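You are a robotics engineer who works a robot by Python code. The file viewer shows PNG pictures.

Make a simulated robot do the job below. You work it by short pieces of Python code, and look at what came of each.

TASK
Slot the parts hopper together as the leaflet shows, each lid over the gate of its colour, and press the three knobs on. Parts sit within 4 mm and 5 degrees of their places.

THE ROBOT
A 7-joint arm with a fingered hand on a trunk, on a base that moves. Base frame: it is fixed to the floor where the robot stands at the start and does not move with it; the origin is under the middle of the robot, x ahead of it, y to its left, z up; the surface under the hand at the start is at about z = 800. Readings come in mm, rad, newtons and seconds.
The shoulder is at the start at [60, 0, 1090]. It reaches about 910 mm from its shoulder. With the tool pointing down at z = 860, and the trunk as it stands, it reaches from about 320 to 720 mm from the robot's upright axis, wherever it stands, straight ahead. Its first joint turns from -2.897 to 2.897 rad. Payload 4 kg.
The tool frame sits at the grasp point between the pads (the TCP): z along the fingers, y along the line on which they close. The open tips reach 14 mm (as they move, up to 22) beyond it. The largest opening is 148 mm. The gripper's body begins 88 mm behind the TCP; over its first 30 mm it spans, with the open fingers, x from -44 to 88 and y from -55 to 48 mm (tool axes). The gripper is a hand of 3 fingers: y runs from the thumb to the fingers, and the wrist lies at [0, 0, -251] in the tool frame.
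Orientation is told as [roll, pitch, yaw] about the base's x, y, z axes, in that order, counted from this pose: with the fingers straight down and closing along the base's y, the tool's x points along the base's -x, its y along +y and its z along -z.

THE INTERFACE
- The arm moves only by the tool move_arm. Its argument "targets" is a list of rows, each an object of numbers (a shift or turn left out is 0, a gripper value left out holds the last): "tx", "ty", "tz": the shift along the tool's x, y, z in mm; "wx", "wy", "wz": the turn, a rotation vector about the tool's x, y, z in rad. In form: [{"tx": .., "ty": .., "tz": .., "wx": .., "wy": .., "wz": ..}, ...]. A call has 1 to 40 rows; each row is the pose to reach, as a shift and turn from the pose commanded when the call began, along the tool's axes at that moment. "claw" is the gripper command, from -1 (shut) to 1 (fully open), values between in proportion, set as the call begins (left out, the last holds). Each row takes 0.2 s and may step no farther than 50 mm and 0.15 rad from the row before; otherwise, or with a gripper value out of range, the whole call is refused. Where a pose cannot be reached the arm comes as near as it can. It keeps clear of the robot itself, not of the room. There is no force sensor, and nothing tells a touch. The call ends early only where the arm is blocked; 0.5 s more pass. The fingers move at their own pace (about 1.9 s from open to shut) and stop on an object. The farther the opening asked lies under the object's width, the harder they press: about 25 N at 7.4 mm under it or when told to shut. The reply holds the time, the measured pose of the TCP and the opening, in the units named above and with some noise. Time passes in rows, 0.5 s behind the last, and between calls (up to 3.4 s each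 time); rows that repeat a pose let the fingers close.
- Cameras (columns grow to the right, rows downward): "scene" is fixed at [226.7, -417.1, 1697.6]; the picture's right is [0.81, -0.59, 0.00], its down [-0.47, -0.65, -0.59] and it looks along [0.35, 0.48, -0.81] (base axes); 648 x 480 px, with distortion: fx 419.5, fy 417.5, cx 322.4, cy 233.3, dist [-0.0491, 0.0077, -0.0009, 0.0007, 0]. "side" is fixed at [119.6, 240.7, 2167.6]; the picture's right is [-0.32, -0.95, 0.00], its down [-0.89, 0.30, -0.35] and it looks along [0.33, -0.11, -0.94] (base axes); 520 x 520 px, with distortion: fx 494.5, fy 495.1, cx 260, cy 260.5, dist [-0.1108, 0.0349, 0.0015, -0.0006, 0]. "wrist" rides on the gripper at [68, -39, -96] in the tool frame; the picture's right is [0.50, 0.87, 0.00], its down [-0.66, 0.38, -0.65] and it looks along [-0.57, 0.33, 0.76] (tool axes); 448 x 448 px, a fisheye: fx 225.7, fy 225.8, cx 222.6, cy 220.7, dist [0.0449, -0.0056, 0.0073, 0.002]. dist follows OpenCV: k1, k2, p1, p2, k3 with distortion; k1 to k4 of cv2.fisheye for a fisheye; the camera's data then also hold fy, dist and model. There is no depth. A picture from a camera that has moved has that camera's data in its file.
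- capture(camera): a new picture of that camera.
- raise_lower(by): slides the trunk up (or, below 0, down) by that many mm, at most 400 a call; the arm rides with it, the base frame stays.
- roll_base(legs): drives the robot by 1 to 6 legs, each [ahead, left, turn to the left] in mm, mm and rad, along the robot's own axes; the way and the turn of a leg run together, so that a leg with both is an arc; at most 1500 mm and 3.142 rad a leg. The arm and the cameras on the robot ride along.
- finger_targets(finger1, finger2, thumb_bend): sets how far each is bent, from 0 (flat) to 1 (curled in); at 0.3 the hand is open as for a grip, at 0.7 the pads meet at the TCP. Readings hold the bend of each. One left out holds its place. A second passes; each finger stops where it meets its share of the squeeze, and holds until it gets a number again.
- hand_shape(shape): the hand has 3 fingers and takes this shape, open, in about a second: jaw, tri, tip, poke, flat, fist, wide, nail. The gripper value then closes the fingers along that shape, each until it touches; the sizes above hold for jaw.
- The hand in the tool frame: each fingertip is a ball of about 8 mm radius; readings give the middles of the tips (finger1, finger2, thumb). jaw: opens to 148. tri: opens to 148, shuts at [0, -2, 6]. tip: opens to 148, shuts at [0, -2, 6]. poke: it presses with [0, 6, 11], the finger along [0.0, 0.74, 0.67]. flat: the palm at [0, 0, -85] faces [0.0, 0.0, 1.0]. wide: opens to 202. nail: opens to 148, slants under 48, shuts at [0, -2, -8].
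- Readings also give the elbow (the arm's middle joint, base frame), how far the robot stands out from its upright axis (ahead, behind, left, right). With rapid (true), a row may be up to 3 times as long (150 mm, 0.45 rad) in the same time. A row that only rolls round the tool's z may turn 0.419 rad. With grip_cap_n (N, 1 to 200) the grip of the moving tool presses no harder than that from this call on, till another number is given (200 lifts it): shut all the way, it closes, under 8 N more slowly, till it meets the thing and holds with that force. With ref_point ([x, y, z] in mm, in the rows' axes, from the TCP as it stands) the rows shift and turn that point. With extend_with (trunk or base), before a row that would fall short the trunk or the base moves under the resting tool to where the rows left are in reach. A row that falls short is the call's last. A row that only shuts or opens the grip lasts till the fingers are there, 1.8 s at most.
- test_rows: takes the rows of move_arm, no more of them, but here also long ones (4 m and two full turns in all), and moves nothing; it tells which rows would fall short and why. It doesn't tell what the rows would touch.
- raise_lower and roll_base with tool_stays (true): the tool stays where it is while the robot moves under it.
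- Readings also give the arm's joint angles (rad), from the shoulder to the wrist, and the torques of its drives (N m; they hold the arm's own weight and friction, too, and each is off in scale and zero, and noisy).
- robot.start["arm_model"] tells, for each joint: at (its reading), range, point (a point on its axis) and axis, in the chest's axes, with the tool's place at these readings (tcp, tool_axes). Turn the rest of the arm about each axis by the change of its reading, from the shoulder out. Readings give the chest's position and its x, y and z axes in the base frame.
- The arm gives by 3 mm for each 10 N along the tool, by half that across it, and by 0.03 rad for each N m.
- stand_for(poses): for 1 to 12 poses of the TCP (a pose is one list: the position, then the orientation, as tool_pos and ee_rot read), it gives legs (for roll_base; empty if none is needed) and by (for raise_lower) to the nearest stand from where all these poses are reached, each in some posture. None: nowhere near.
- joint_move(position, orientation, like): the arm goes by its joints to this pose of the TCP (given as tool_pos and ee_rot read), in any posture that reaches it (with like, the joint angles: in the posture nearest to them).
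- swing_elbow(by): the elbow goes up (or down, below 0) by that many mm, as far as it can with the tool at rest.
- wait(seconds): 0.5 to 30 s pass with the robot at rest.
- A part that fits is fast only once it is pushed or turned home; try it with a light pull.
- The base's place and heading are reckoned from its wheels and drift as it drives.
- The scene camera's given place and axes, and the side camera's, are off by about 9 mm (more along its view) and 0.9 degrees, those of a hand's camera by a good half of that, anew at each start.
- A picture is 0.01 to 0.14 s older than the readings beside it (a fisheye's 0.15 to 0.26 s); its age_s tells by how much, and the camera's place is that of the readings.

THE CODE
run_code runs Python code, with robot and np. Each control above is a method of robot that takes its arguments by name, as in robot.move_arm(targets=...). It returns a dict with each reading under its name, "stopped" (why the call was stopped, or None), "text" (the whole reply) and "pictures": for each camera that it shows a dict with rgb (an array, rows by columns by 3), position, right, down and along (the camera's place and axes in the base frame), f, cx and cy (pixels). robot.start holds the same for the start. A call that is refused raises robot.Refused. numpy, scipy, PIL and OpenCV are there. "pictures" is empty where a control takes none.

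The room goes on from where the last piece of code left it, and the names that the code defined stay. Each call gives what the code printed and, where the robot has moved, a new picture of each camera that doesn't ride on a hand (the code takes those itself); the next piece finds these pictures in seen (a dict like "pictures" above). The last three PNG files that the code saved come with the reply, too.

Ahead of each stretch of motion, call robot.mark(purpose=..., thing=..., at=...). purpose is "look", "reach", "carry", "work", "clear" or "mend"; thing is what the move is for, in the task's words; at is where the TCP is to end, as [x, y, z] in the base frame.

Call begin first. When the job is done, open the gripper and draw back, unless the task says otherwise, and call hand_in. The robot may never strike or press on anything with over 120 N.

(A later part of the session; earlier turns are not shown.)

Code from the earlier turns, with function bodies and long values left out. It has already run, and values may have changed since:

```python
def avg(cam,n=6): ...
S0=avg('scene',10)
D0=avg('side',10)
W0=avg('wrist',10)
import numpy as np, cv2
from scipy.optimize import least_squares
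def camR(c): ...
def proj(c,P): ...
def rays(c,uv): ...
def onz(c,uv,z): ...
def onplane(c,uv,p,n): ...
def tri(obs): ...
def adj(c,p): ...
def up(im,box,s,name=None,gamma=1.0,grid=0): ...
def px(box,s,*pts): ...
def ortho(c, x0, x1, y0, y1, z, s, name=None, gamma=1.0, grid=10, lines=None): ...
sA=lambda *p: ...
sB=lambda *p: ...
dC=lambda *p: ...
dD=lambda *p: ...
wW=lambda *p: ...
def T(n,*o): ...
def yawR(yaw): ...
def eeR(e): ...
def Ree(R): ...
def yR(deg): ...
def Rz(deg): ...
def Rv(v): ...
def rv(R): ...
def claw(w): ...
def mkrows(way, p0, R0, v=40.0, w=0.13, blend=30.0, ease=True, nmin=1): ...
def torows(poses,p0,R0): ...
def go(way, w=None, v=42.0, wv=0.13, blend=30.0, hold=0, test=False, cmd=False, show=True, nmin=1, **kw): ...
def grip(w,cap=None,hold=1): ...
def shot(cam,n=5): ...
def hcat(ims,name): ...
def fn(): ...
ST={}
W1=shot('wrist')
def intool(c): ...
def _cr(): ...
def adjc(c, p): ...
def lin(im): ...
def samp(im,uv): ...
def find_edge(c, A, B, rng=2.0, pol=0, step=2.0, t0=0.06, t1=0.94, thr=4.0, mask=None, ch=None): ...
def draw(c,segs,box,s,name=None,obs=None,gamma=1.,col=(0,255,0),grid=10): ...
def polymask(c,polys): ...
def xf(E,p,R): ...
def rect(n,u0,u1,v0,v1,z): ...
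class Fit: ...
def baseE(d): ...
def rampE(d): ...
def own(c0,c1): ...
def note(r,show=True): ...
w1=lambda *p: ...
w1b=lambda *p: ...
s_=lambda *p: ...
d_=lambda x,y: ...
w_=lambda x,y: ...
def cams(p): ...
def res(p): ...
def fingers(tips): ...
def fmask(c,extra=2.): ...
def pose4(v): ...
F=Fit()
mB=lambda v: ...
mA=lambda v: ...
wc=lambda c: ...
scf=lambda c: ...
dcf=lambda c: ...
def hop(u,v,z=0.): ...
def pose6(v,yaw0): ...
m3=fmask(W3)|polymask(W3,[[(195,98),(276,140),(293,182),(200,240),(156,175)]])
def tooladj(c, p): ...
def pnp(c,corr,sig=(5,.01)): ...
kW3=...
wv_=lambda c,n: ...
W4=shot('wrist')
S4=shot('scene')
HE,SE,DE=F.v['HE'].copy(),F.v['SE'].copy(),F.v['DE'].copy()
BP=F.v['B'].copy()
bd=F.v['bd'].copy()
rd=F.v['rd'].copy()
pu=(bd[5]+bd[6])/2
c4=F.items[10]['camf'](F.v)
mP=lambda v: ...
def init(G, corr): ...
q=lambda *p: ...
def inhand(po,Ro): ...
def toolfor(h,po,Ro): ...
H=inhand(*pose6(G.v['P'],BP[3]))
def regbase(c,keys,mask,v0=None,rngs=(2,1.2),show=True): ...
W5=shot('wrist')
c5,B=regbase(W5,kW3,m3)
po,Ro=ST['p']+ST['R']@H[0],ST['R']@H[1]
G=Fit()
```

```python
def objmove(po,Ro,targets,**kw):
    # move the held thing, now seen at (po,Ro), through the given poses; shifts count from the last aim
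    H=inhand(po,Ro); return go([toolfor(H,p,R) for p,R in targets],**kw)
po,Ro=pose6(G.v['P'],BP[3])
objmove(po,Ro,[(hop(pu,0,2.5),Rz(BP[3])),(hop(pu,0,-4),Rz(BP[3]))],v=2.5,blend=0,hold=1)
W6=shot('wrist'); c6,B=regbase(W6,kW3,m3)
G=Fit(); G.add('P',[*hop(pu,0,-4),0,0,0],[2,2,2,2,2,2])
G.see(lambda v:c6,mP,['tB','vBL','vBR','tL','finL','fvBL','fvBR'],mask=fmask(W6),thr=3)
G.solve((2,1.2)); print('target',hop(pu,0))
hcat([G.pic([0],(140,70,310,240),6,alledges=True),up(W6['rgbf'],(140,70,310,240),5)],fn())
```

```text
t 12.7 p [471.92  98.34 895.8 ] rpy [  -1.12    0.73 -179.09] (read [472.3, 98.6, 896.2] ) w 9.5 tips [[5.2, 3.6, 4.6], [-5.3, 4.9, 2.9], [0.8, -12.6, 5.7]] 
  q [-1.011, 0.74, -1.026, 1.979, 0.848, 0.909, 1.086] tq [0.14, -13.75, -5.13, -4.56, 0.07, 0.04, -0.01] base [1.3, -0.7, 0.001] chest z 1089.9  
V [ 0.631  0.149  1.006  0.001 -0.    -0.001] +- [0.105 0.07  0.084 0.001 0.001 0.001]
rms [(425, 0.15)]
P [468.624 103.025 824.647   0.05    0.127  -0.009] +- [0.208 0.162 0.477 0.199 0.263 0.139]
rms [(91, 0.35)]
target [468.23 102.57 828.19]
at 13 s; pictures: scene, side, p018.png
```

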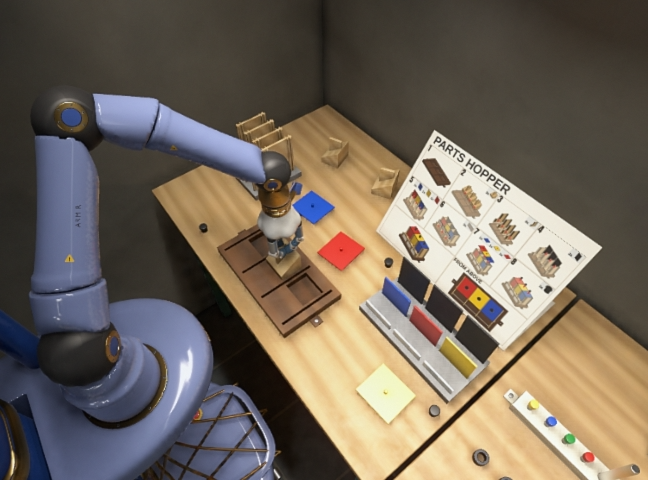

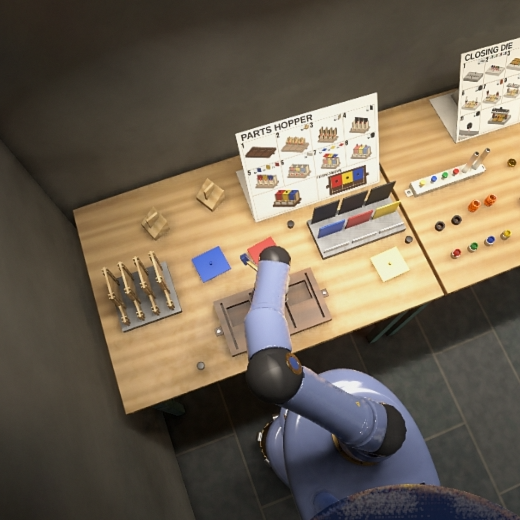

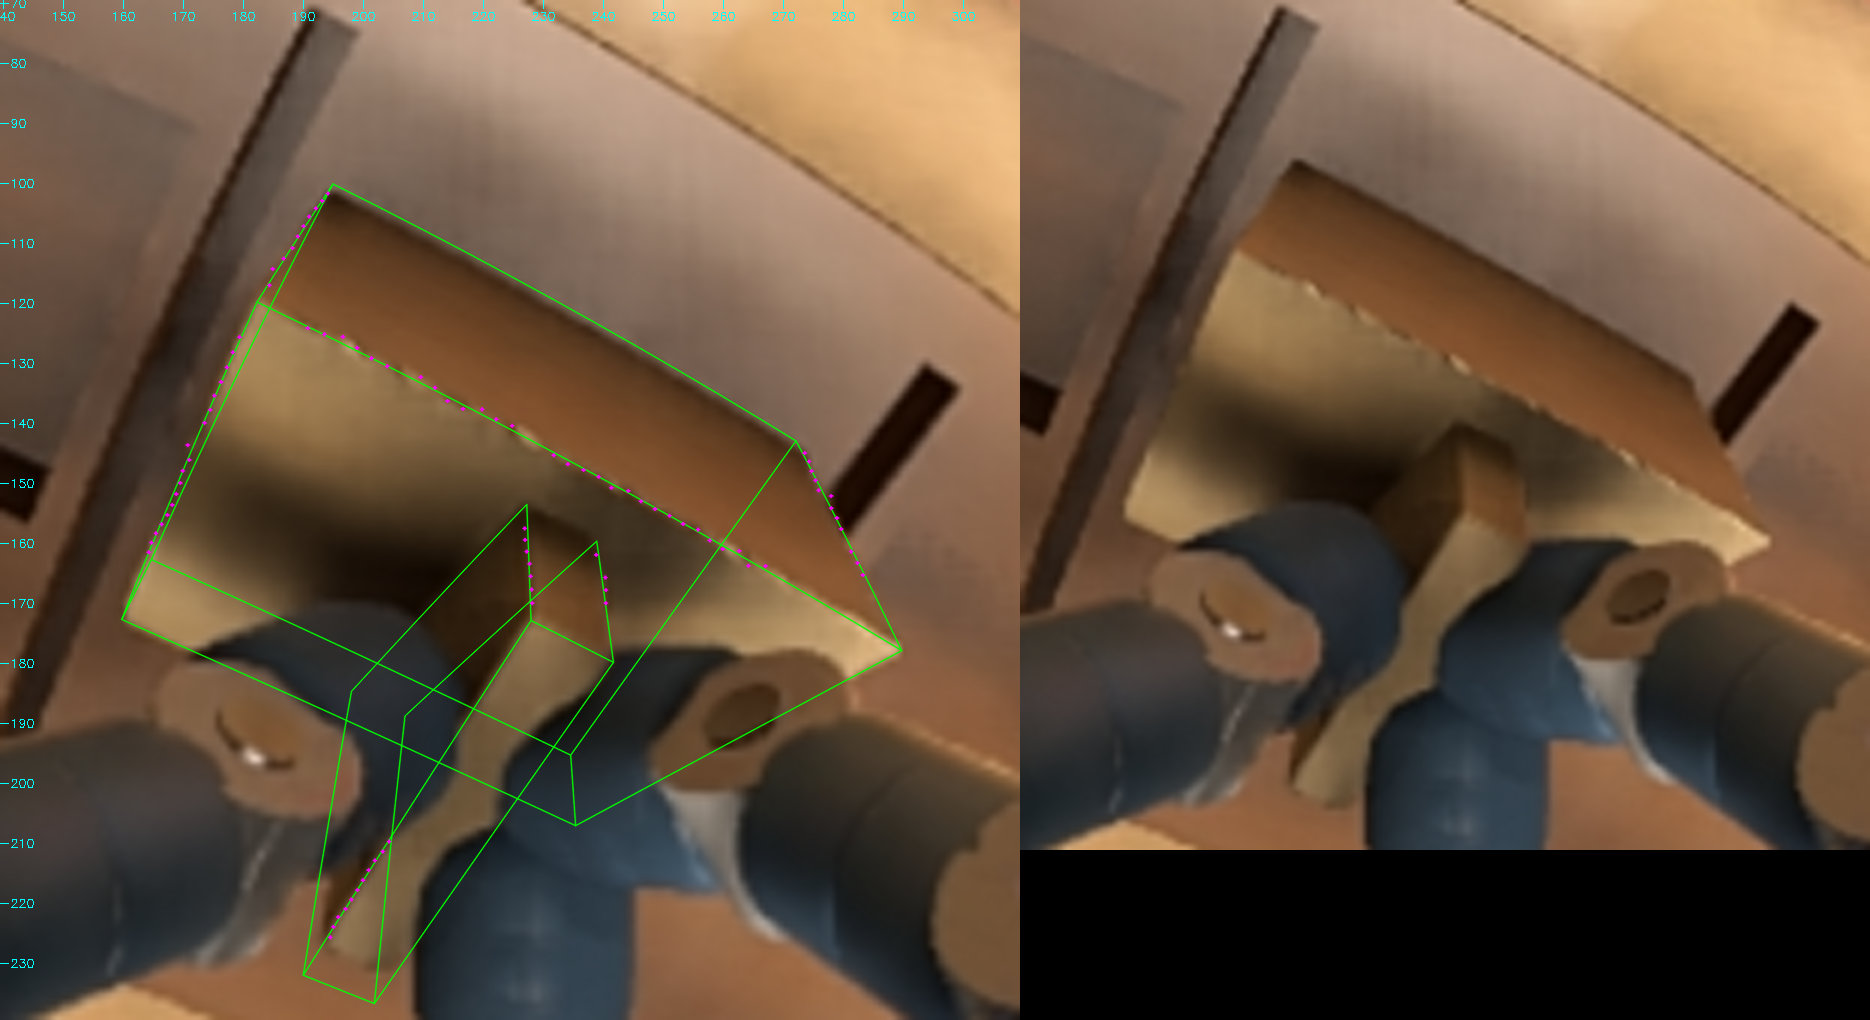

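```python
go([(ST['cp']+[0,0,-15],ST['cR'])],v=5,cmd=True,hold=1)
W7=shot('wrist'); c7,B=regbase(W7,kW3,m3)
G=Fit(); G.add('P',[*hop(pu,0,-17.5),0,0,0],[2,2,2,2,2,2])
G.see(lambda v:c7,mP,['tB','vBL','vBR','tL','finL','fvBL','fvBR'],mask=fmask(W7),thr=3)
G.solve((2,1.2)); print('target',hop(pu,0,-17.5))
segs=[]
for z in(928,880,840,800):
    th=np.linspace(-1.2,1.2,13); P=np.stack([60+175*np.cos(th),175*np.sin(th),0*th+z],1); segs+=list(zip(P[:-1],P[1:]))
hcat([draw(c4,segs,(110,230,260,400),5),G.pic([0],(140,70,310,240),6,alledges=True)],fn())
hcat([draw(adjc(S0,SE),segs,(0,280,300,480),3),draw(adjc(D0,DE),segs,(250,330,460,520),4)],fn())
```

```text
t 14.0 p [471.41  98.47 883.66] rpy [  -1.14    0.75 -179.18] (read [471.4, 97.8, 881.6] ) w 9.7 tips [[4.4, 4.5, 3.7], [-5.3, 4.9, 2.9], [0.8, -12.6, 5.7]] 
  q [-0.99, 0.759, -0.995, 1.986, 0.876, 0.881, 1.065] tq [0.27, -12.21, -4.03, -2.98, 0.06, -0.11, 0.01] base [1.3, -0.7, 0.001] chest z 1090.0  
V [ 0.791 -0.135 -0.31   0.    -0.002  0.   ] +- [0.083 0.057 0.073 0.001 0.001 0.001]
rms [(437, 0.15)]
P [468.396 103.06  811.052   0.273   0.013   0.083] +- [0.249 0.183 0.497 0.227 0.31  0.13 ]
rms [(93, 0.36)]
target [468.23 102.57 810.69]
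at 14 s; pictures: scene, side, p019.png, p020.png
```

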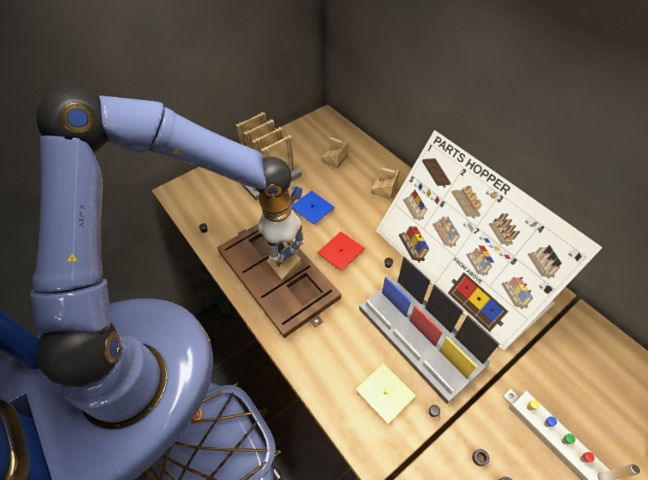

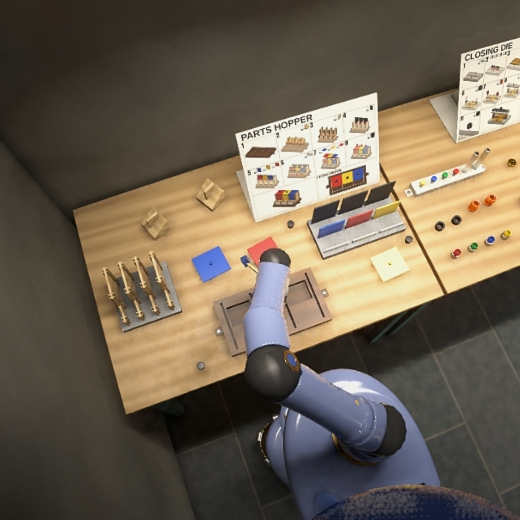

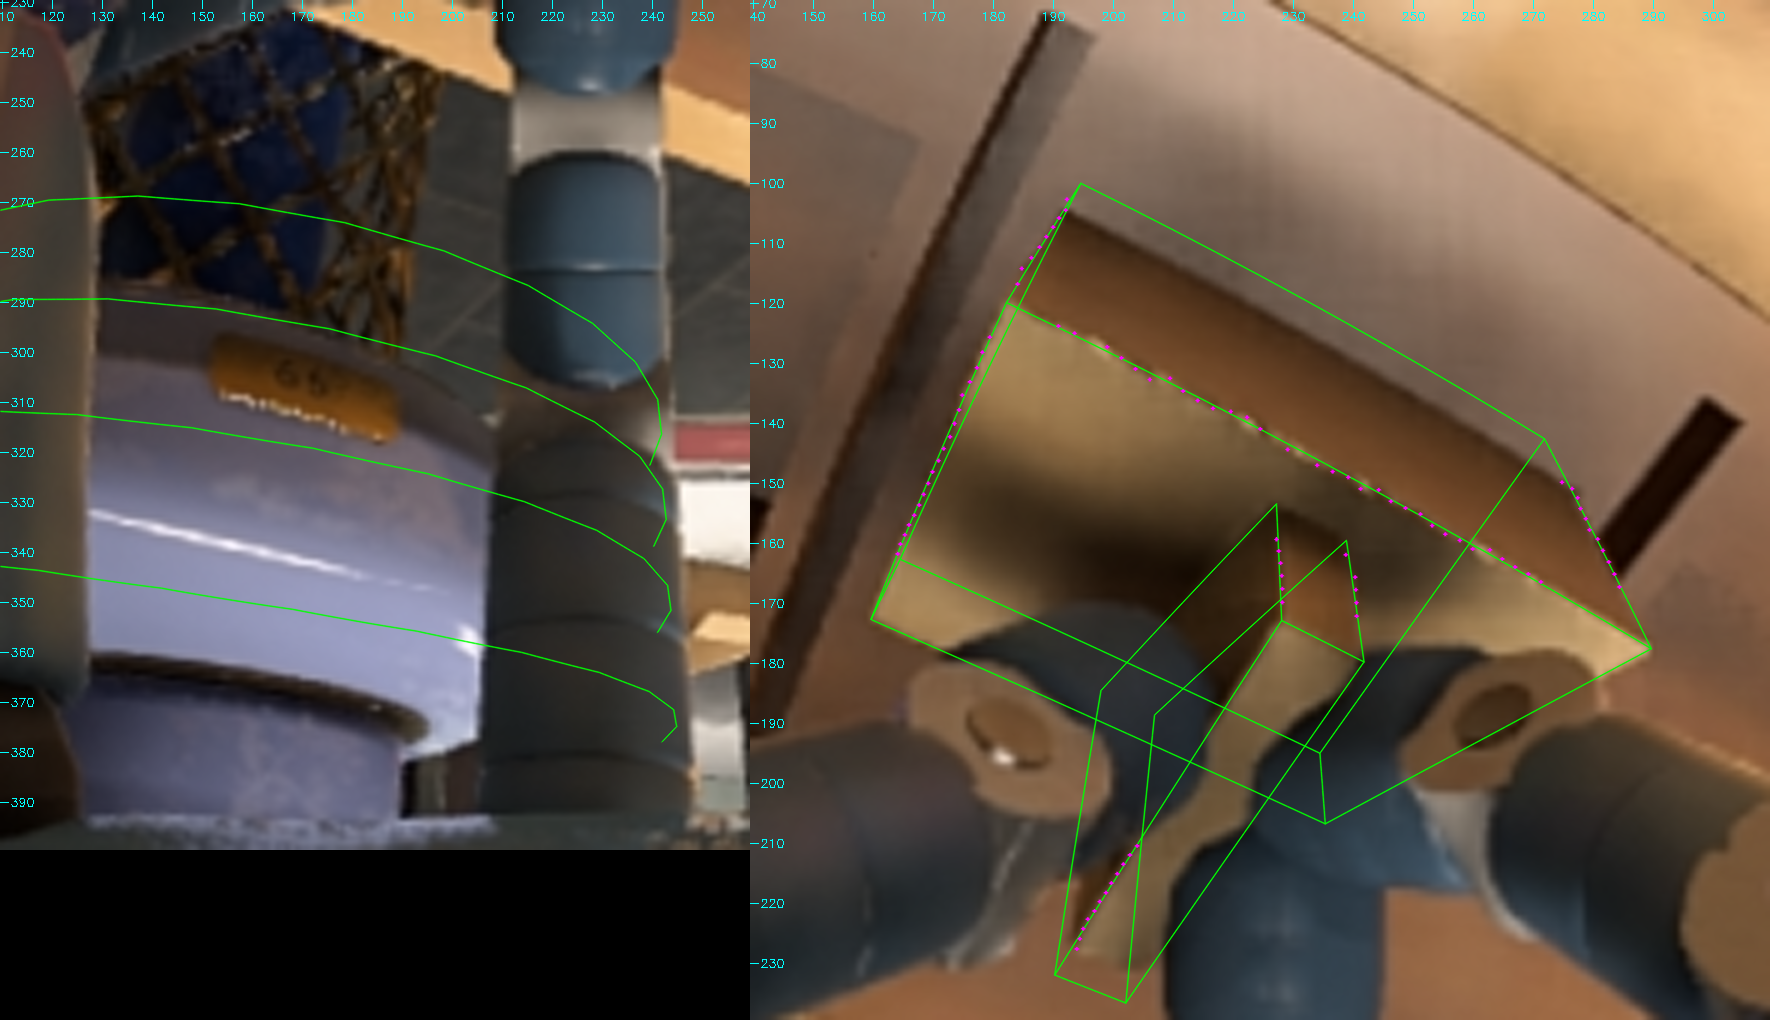

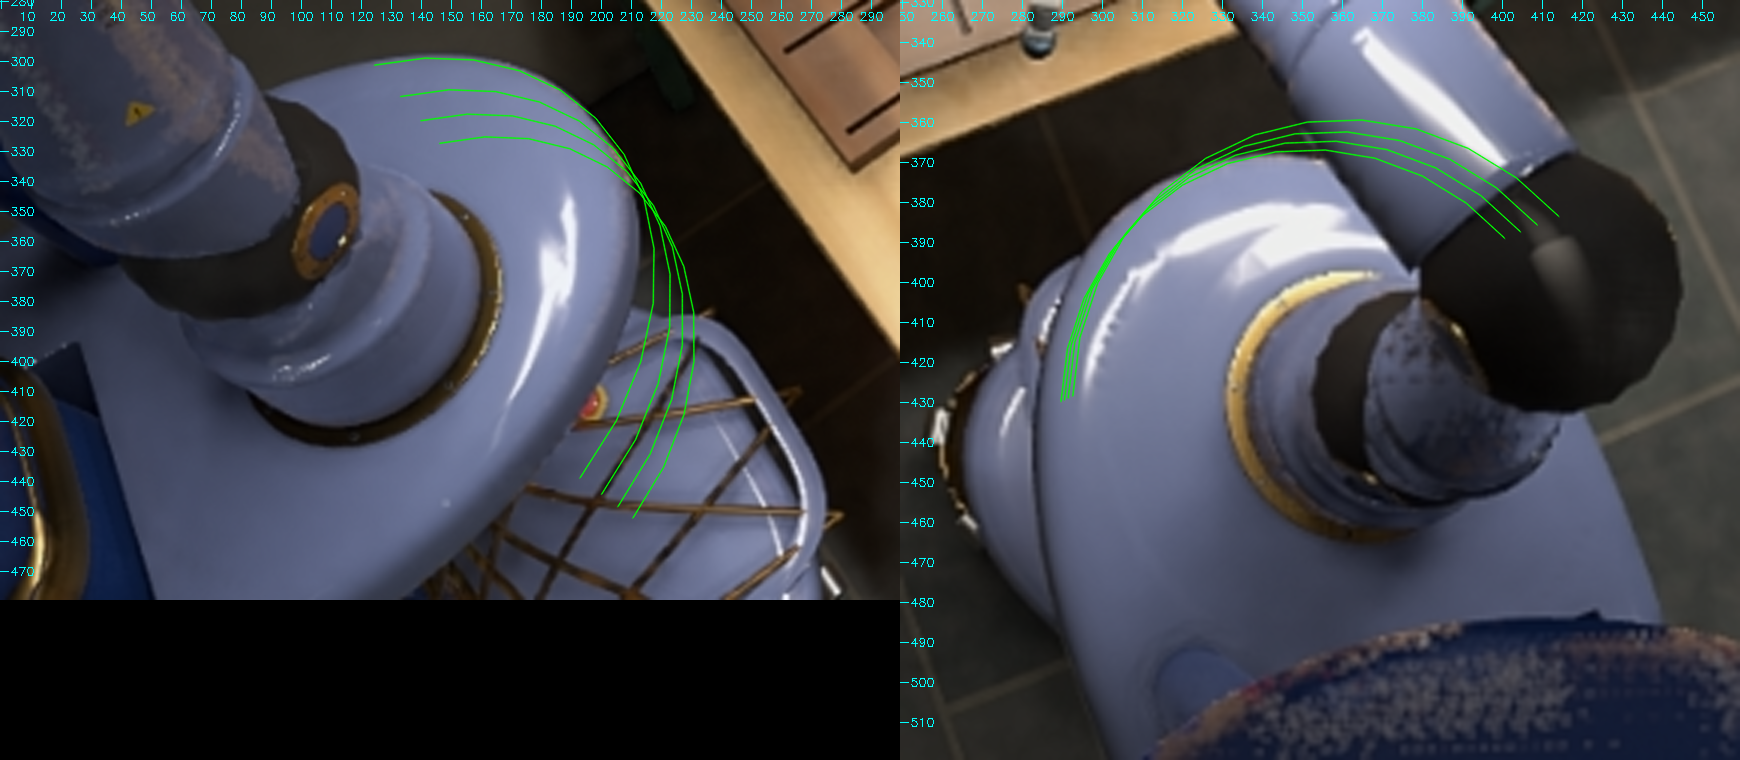

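```python
S=adjc(S0,SE); D=adjc(D0,DE); W=adjc(W0,HE)
T('button',(S,(197.5,415)),(W,(281,7)))
hcat([up(S0['rgbf'],(150,370,300,480),7,gamma=.7,grid=10),up(W0['rgbf'],(180,0,400,70),4,gamma=.7,grid=10)],fn())
hcat([up(W7['rgbf'],(110,220,260,400),5,gamma=.6,grid=10),up(W1['rgbf'],(90,0,200,60),8,gamma=.7,grid=10)],fn())
for z in(250,350,500,700): print(z,onz(S,[(237,384),(266,410),(280,452)],z).round(), onz(W,[(190,5),(258,44),(290,45)],z).round())
print(onz(adjc(W0,HE),[(200,37),(260,70),(320,107),(350,133)],805), onz(c4,[(10,158),(60,181),(260,264),(300,280)],805))
```

```text
button [ 72.57 122.93 249.7 ] [array([-1.8, -0.1]), array([-1.6,  0.6])]
250 [[ 235.  132.  250.]
 [ 270.   -0.  250.]
 [ 238. -135.  250.]] [[ 223. -139.  250.]
 [ 228.  133.  250.]
 [ 164.  230.  250.]]
350 [[ 234.   94.  350.]
 [ 267.  -29.  350.]
 [ 237. -154.  350.]] [[ 234. -119.  350.]
 [ 239.  123.  350.]
 [ 182.  208.  350.]]
500 [[ 233.   37.  500.]
 [ 262.  -72.  500.]
 [ 236. -183.  500.]] [[252. -88. 500.]
 [256. 107. 500.]
 [210. 177. 500.]]
700 [[ 232.  -39.  700.]
 [ 256. -130.  700.]
 [ 234. -222.  700.]] [[275. -47. 700.]
 [278.  87. 700.]
 [246. 134. 700.]]
[[319.87   6.36 805.  ]
 [318.36  97.94 805.  ]
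 [310.48 203.38 805.  ]
 [310.24 275.65 805.  ]] [[ 318.95  322.75  805.  ]
 [ 321.2   240.97  805.  ]
 [ 327.46  -56.43  805.  ]
 [ 326.55 -146.72  805.  ]]
at 14 s; pictures: p021.png, p022.png
```

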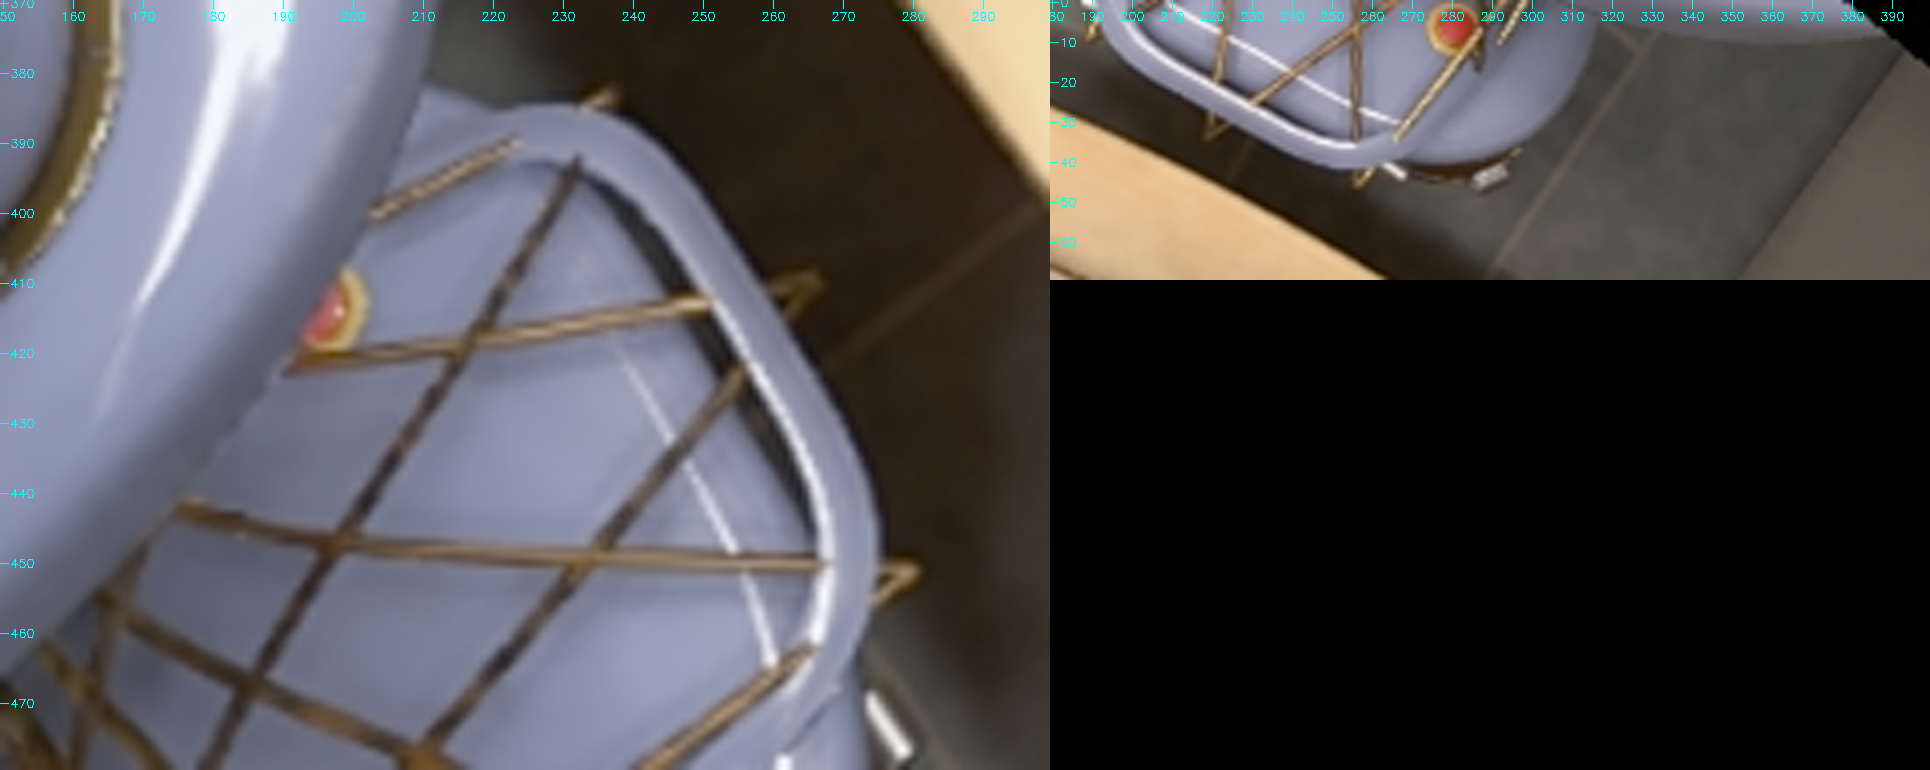

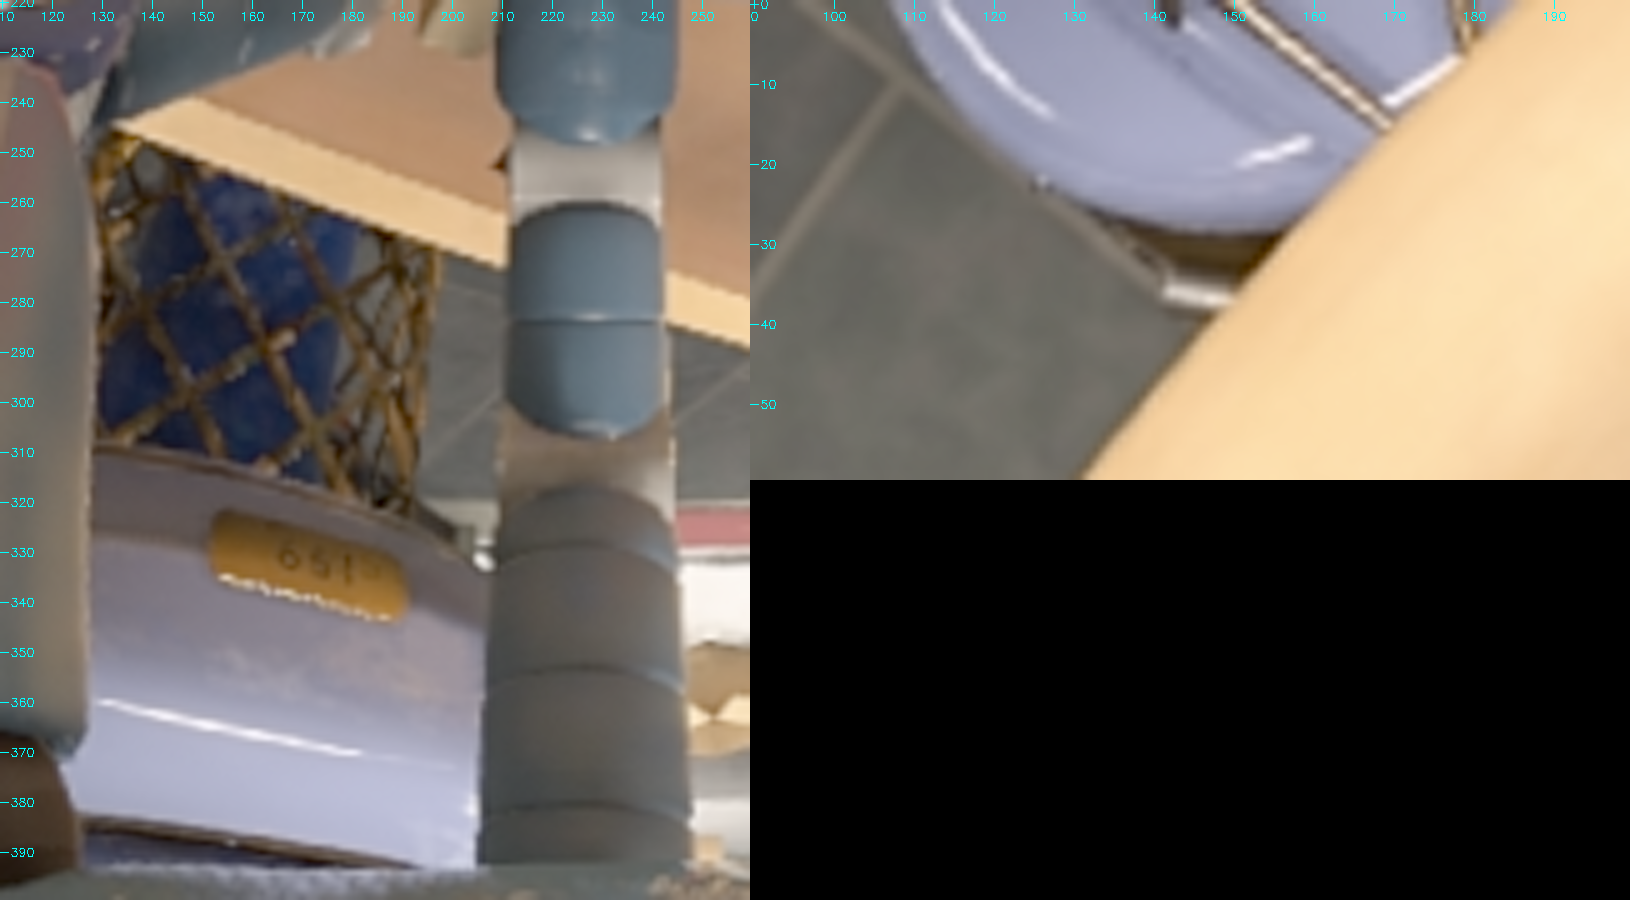

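```python
print('left leg',onz(S,[(226,314)],0), 'right leg', onz(D,[(393,332)],0))
for uv in[(195,315),(197,270),(127,300)]:
    v=rays(c7,uv)[0]; p=c7['position']; t=-(p[:2]@v[:2])/(v[:2]@v[:2]); print(uv,p+t*v)
up(S0['rgbf'],(170,220,300,340),6,fn(),gamma=.5,grid=10)
s_=lambda *p:px((364,160),16,p); d_=lambda x,y:px((190,172),16,(x-640,y)); w_=lambda x,y:px((140,268),16,(x-1280,y))
F2=Fit(); F2.add('B',[843,158,804.8,-59],[8,8,.5,4]); F2.add('C',[805,345,804.8,-64],[8,8,.5,4])
mRB=lambda v:xf(rampE(rd),*pose4(v['B'])); mRC=lambda v:xf(rampE(rd),*pose4(v['C']))
cor=[(S,mRB,'vBR',1,s_(450,402)),(D,mRB,'vBR',1,d_(1190,296)),(W,mRB,'vBR',1,w_(1398,407)),(S,mRB,'vBL',1,s_(575,142)),(D,mRB,'vBL',1,d_(920,92)),(S,mRB,'vFR',1,s_(115,467)),(D,mRB,'vFR',1,d_(1002,603)),(W,mRB,'vFR',1,w_(1785,215))]
s_=lambda *p:px((315,130),16,p); d_=lambda x,y:px((135,200),16,(x-640,y))
cor+=[(S,mRC,'vBR',1,s_(368,395)),(D,mRC,'vBR',1,d_(1157,338)),(S,mRC,'vBL',1,s_(540,172)),(D,mRC,'vBL',1,d_(933,98)),(S,mRC,'vFR',1,s_(100,445)),(D,mRC,'vFR',1,d_(957,612))]
init(F2,cor); print(F2.v)
sh=np.array([145,150,60.])
for nm,p,y in(('B',[*F2.v['B'][:2],877],F2.v['B'][3]-180),('C',[*F2.v['C'][:2],877],F2.v['C'][3])):
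    print(nm,np.linalg.norm(np.array(p)+[0,0,251]-sh-[60,0,1090]))
R=yR(F2.v['B'][3]-180); pB=np.array([*F2.v['B'][:2],877])-sh
go([(pB+[0,0,60],R),(pB,R),(pB+[0,0,50],R),(hop(pu,86,100)-sh,yR(-178.4)),(hop(pu,86,55)-sh,yR(-178.4))],test=True,v=49,wv=.149)
```

```text
left leg [[349.84 529.58   0.  ]] right leg [[ 372.01 -470.86    0.  ]]
(195, 315) [ 34.24 -79.5  718.58]
(197, 270) [ 31.1  -74.42 570.92]
(127, 300) [ -7.26  92.64 715.29]
init res [ 0.5  0.5 -0.5 -0.  -0.  -0.  -0.2  0.6 -0.1  0.1  0.1  0.4 -0.5 -0.3  0.4 -0.3  0.1 -0.1  0.  -0.2  0.1  0.3 -0.1 -0.1 -0.2  0.2 -0.1  0.3]
{'B': array([850.24, 163.87, 805.1 , -59.03]), 'C': array([812.51, 350.49, 804.86, -65.72])}
B 645.7654122007541
C 640.1163961005268
20 every row is in reach
fingertips at the last pose, as now bent (base frame): [[325.0, 35.0, 817.0], [316.0, 33.0, 818.0], [321.0, 51.0, 816.0]]
at 14 s; pictures: scene, side, p023.png
```

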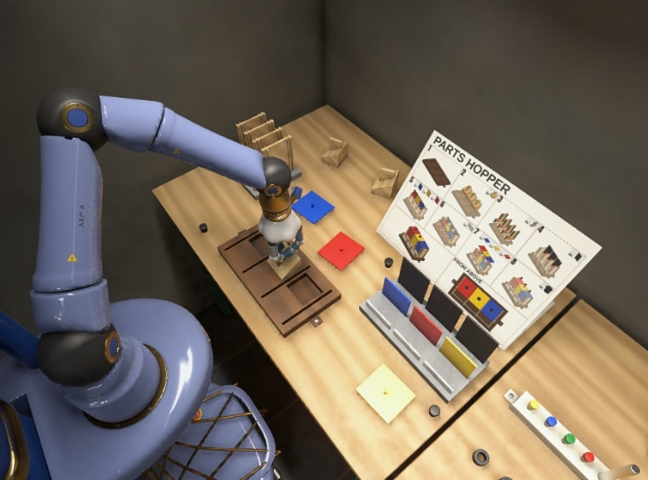

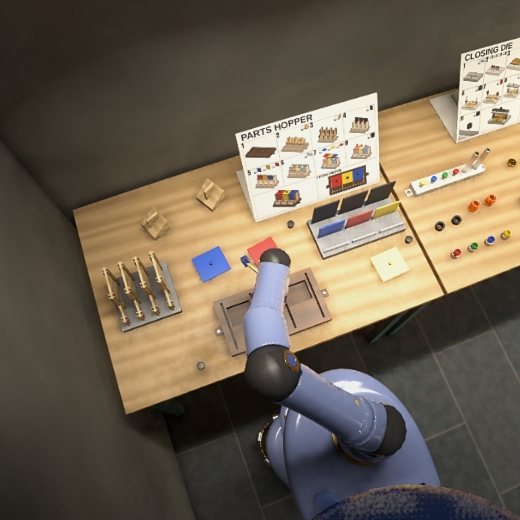

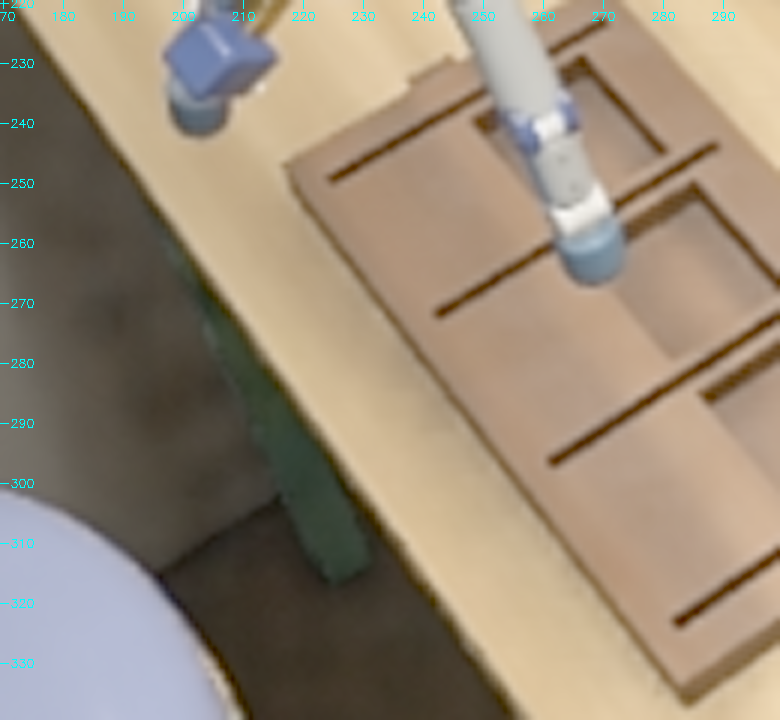

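```python
robot.mark(purpose='clear',thing='first ramp',at=[471,98,943])
grip(25)
note(robot.raise_lower(by=60))
RBp=F2.v['B'].copy(); RCp=F2.v['C'].copy()
R=yR(RBp[3]-180); p=np.array([*RBp[:2],925])+R@[0,3.9,0]
robot.mark(purpose='reach',thing='second ramp',at=[float(p[0]),float(p[1]),877])
note(robot.roll_base(legs=[[145,150,0]]))
S8=shot('scene'); print(S8['position'])
go([(p,R)],w=30,test=True)
```

```text
t 15.4 p [471.46  98.7  881.32] rpy [  -1.18    0.77 -179.15] (read [472.9, 98.9, 879.8] ) w 26.5 tips [[18.1, 9.5, 5.7], [-17.1, 10.2, 4.7], [-0.4, -20.7, 4.9]] 
  q [-0.988, 0.763, -0.991, 1.986, 0.88, 0.878, 1.063] tq [0.31, -13.44, -5.16, -4.22, 0.05, 0.06, 0.01] base [1.3, -0.7, 0.001] chest z 1089.9  
t 16.7 p [472.03  98.68 939.94] rpy [  -1.17    0.67 -179.24] (read [471.4, 98.1, 940.6] ) w 26.0 tips [[16.7, 11.0, 6.0], [-16.8, 11.1, 6.1], [-0.1, -20.6, 5.5]] 
  q [-0.995, 0.77, -1.002, 1.988, 0.89, 0.885, 1.054] tq [-0.36, -14.0, -5.42, -4.03, -0.04, 0.13, 0.05] base [1.3, -0.7, 0.001] chest z 1150.6  
t 18.6 p [615.86 243.73 940.18] rpy [  -1.13    0.65 -179.16] (read [617.4, 243.6, 940.6] ) w 26.0 tips [[16.7, 11.0, 6.0], [-16.8, 11.1, 6.1], [-0.1, -20.6, 5.5]] 
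  q [-0.995, 0.77, -1.002, 1.988, 0.89, 0.885, 1.054] tq [0.1, -13.77, -5.12, -4.01, 0.0, 0.1, 0.05] base [142.0, 145.9, 0.004] chest z 1150.1  
[ 226.7 -417.1 1697.6]
11 every row is in reach
fingertips at the last pose, as now bent (base frame): [[847.0, 142.0, 920.0], [829.0, 170.0, 920.0], [865.0, 172.0, 920.0]]
at 19 s; pictures: scene, side
```

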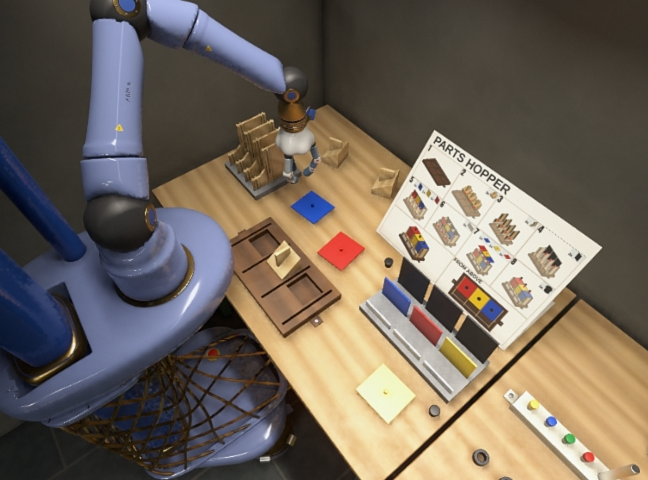

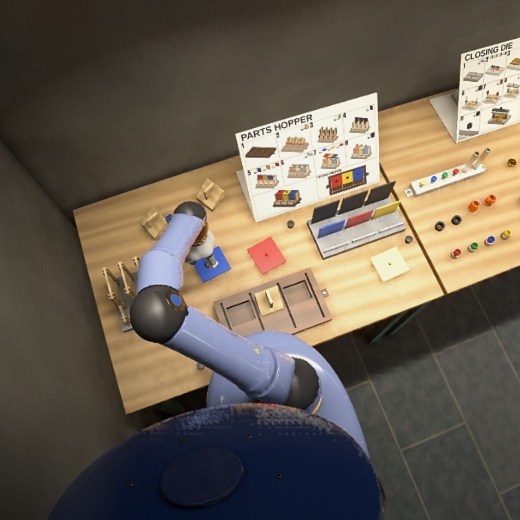

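```python
T('leaf TL',(S,(434.0,129.2)),(D,(235.0,133.3)))
W8=shot('wrist')
go([(p,R)],w=30,hold=1)
W9=shot('wrist'); S9=shot('scene'); D9=shot('side')
ER=xf(rampE(rd),*pose4(RBp))
draw(adjc(W9,HE),list(ER.values()),(0,0,448,300),4,fn(),grid=20);
draw(adjc(W8,HE),list(xf(baseE(bd),*pose4(BP)).values()),(0,0,448,400),3,fn(),grid=20);
```

```text
leaf TL [ 877.45   61.15 1071.25] [array([-0.2,  0.1]), array([ 0. , -0.2])]
t 21.4 p [847.18 161.29 925.45] rpy [  0.07  -0.08 121.14] (read [847.0, 161.0, 924.4] ) w 30.6 tips [[19.4, 10.8, 5.7], [-19.7, 12.4, 5.2], [-0.2, -23.2, 5.8]] 
  q [-0.321, 1.337, -1.023, 0.716, 0.998, 1.414, 2.316] tq [-0.49, -23.24, -4.3, -3.43, 0.06, -0.06, -0.02] base [141.6, 145.6, 0.004] chest z 1147.6
at 21 s; pictures: scene, side, p024.png, p025.png
```

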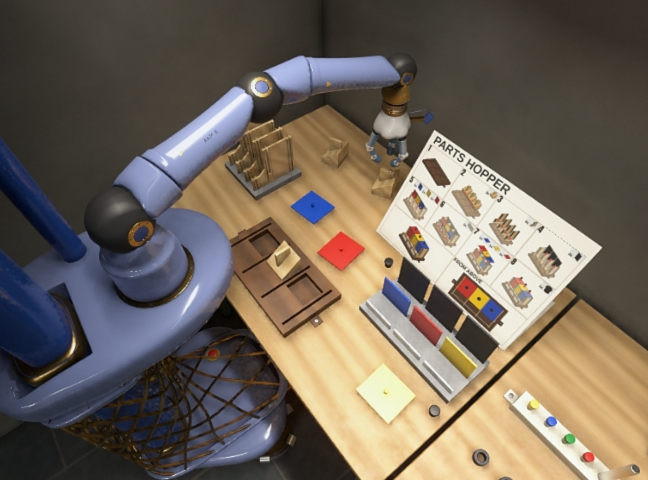

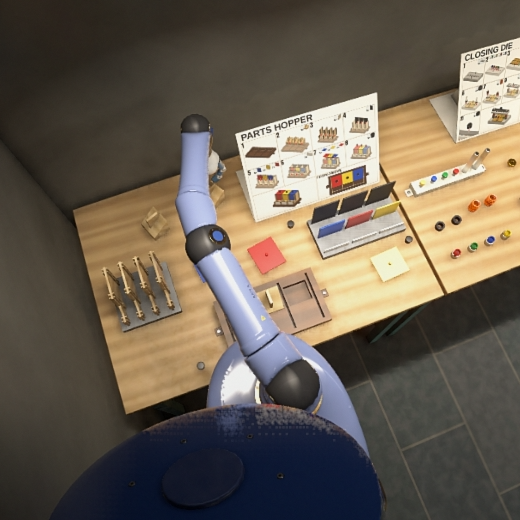

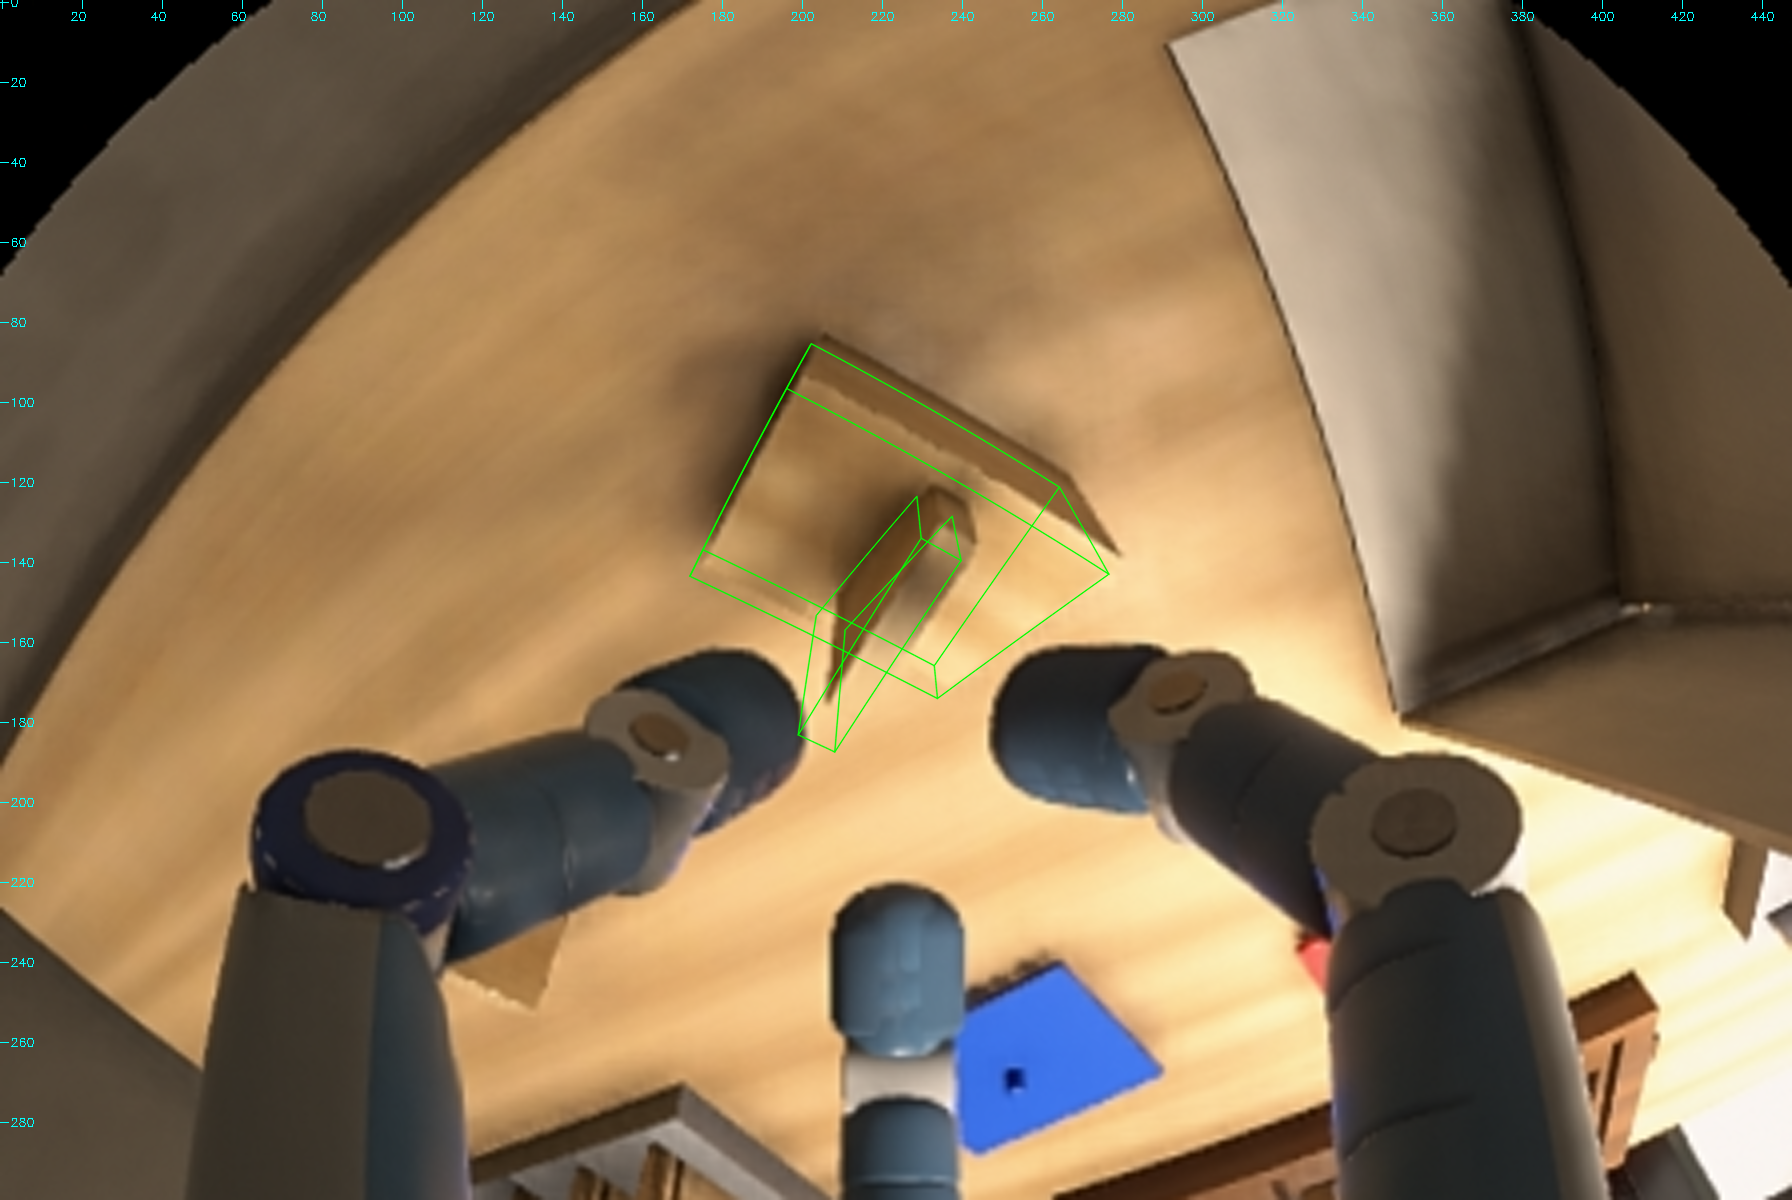

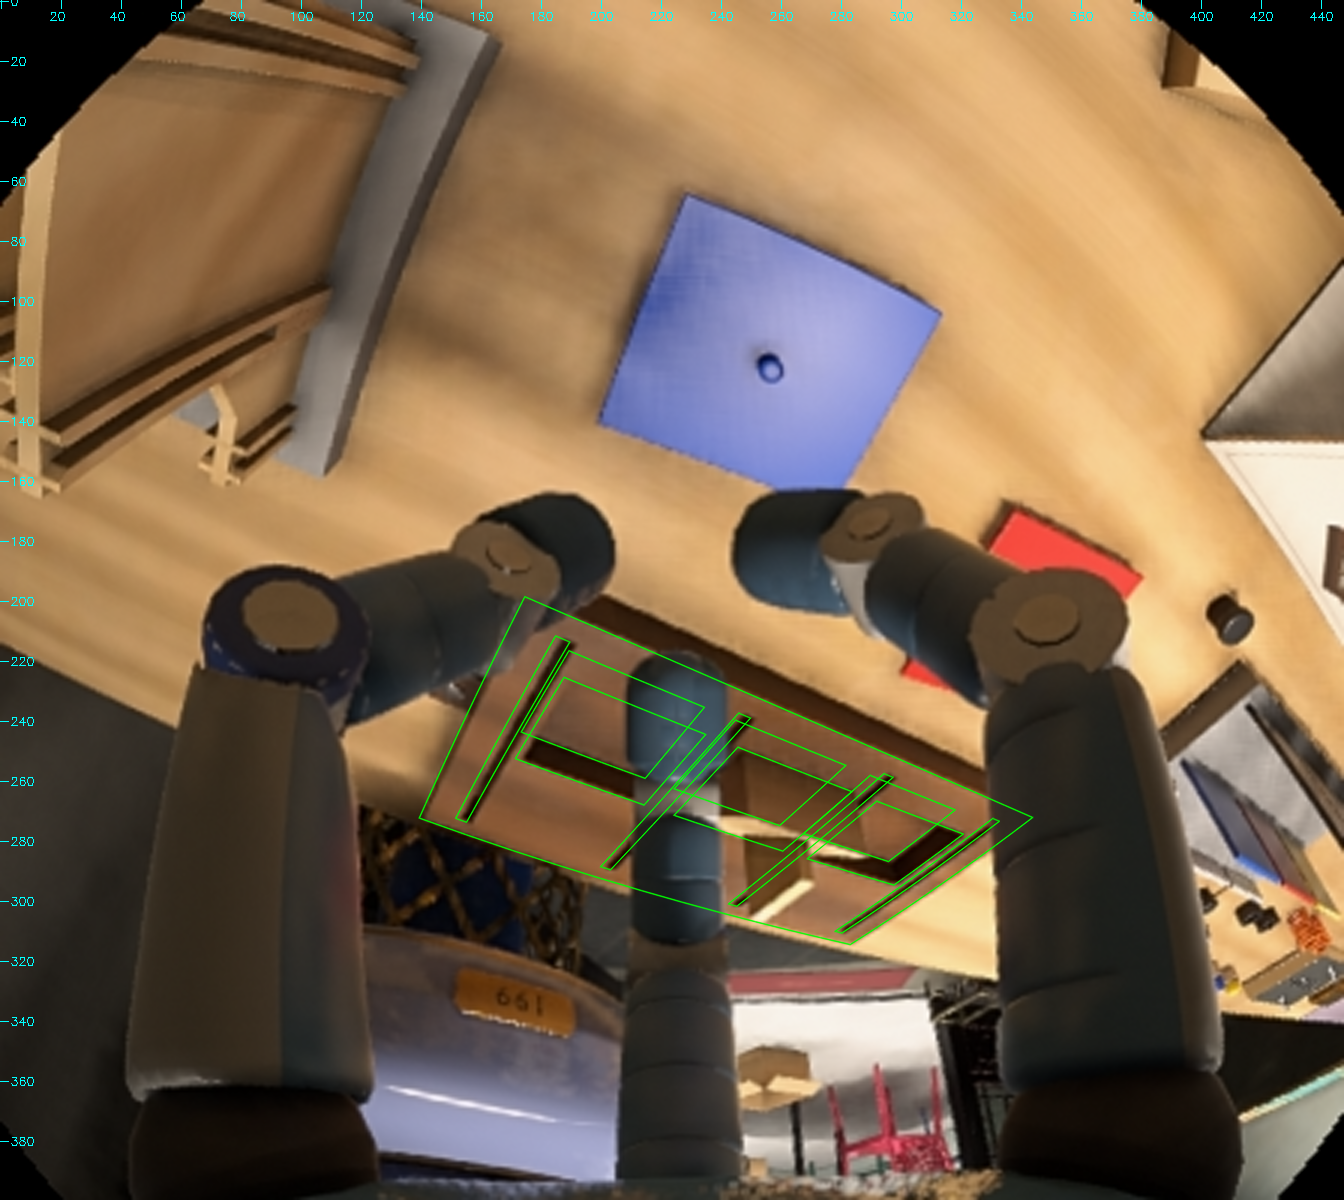

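```python
c9=adjc(W9,HE); q=lambda *p:px((0,0),4,p)
G=Fit(); G.add('P',RBp,[5,5,1.5,3]); mG=lambda v:xf(rampE(rd),*pose4(v['P']))
init(G,[(c9,mG,'vBL',0,q(824,333)),(c9,mG,'vBL',1,q(803,375)),(c9,mG,'vBR',0,q(1070,472)),(c9,mG,'vBR',1,q(1122,557)),(c9,mG,'vFL',1,q(703,562))])
G.see(lambda v:c9,mG,['tB','bB','vBR','tL','finL','frL','fvFL'],mask=fmask(W9),thr=3); G.solve((2,1.2)); G.pic([0],(150,60,310,200),7,fn());
```

```text
init res [-0.3 -0.2 -0.1 -0.6  0.1  0.6  0.2  0.   0.   0.5]
P [851.    159.913 805.269 -58.789] +- [0.088 0.049 0.388 0.111]
rms [(143, 0.27)]
at 21 s; pictures: p026.png
```

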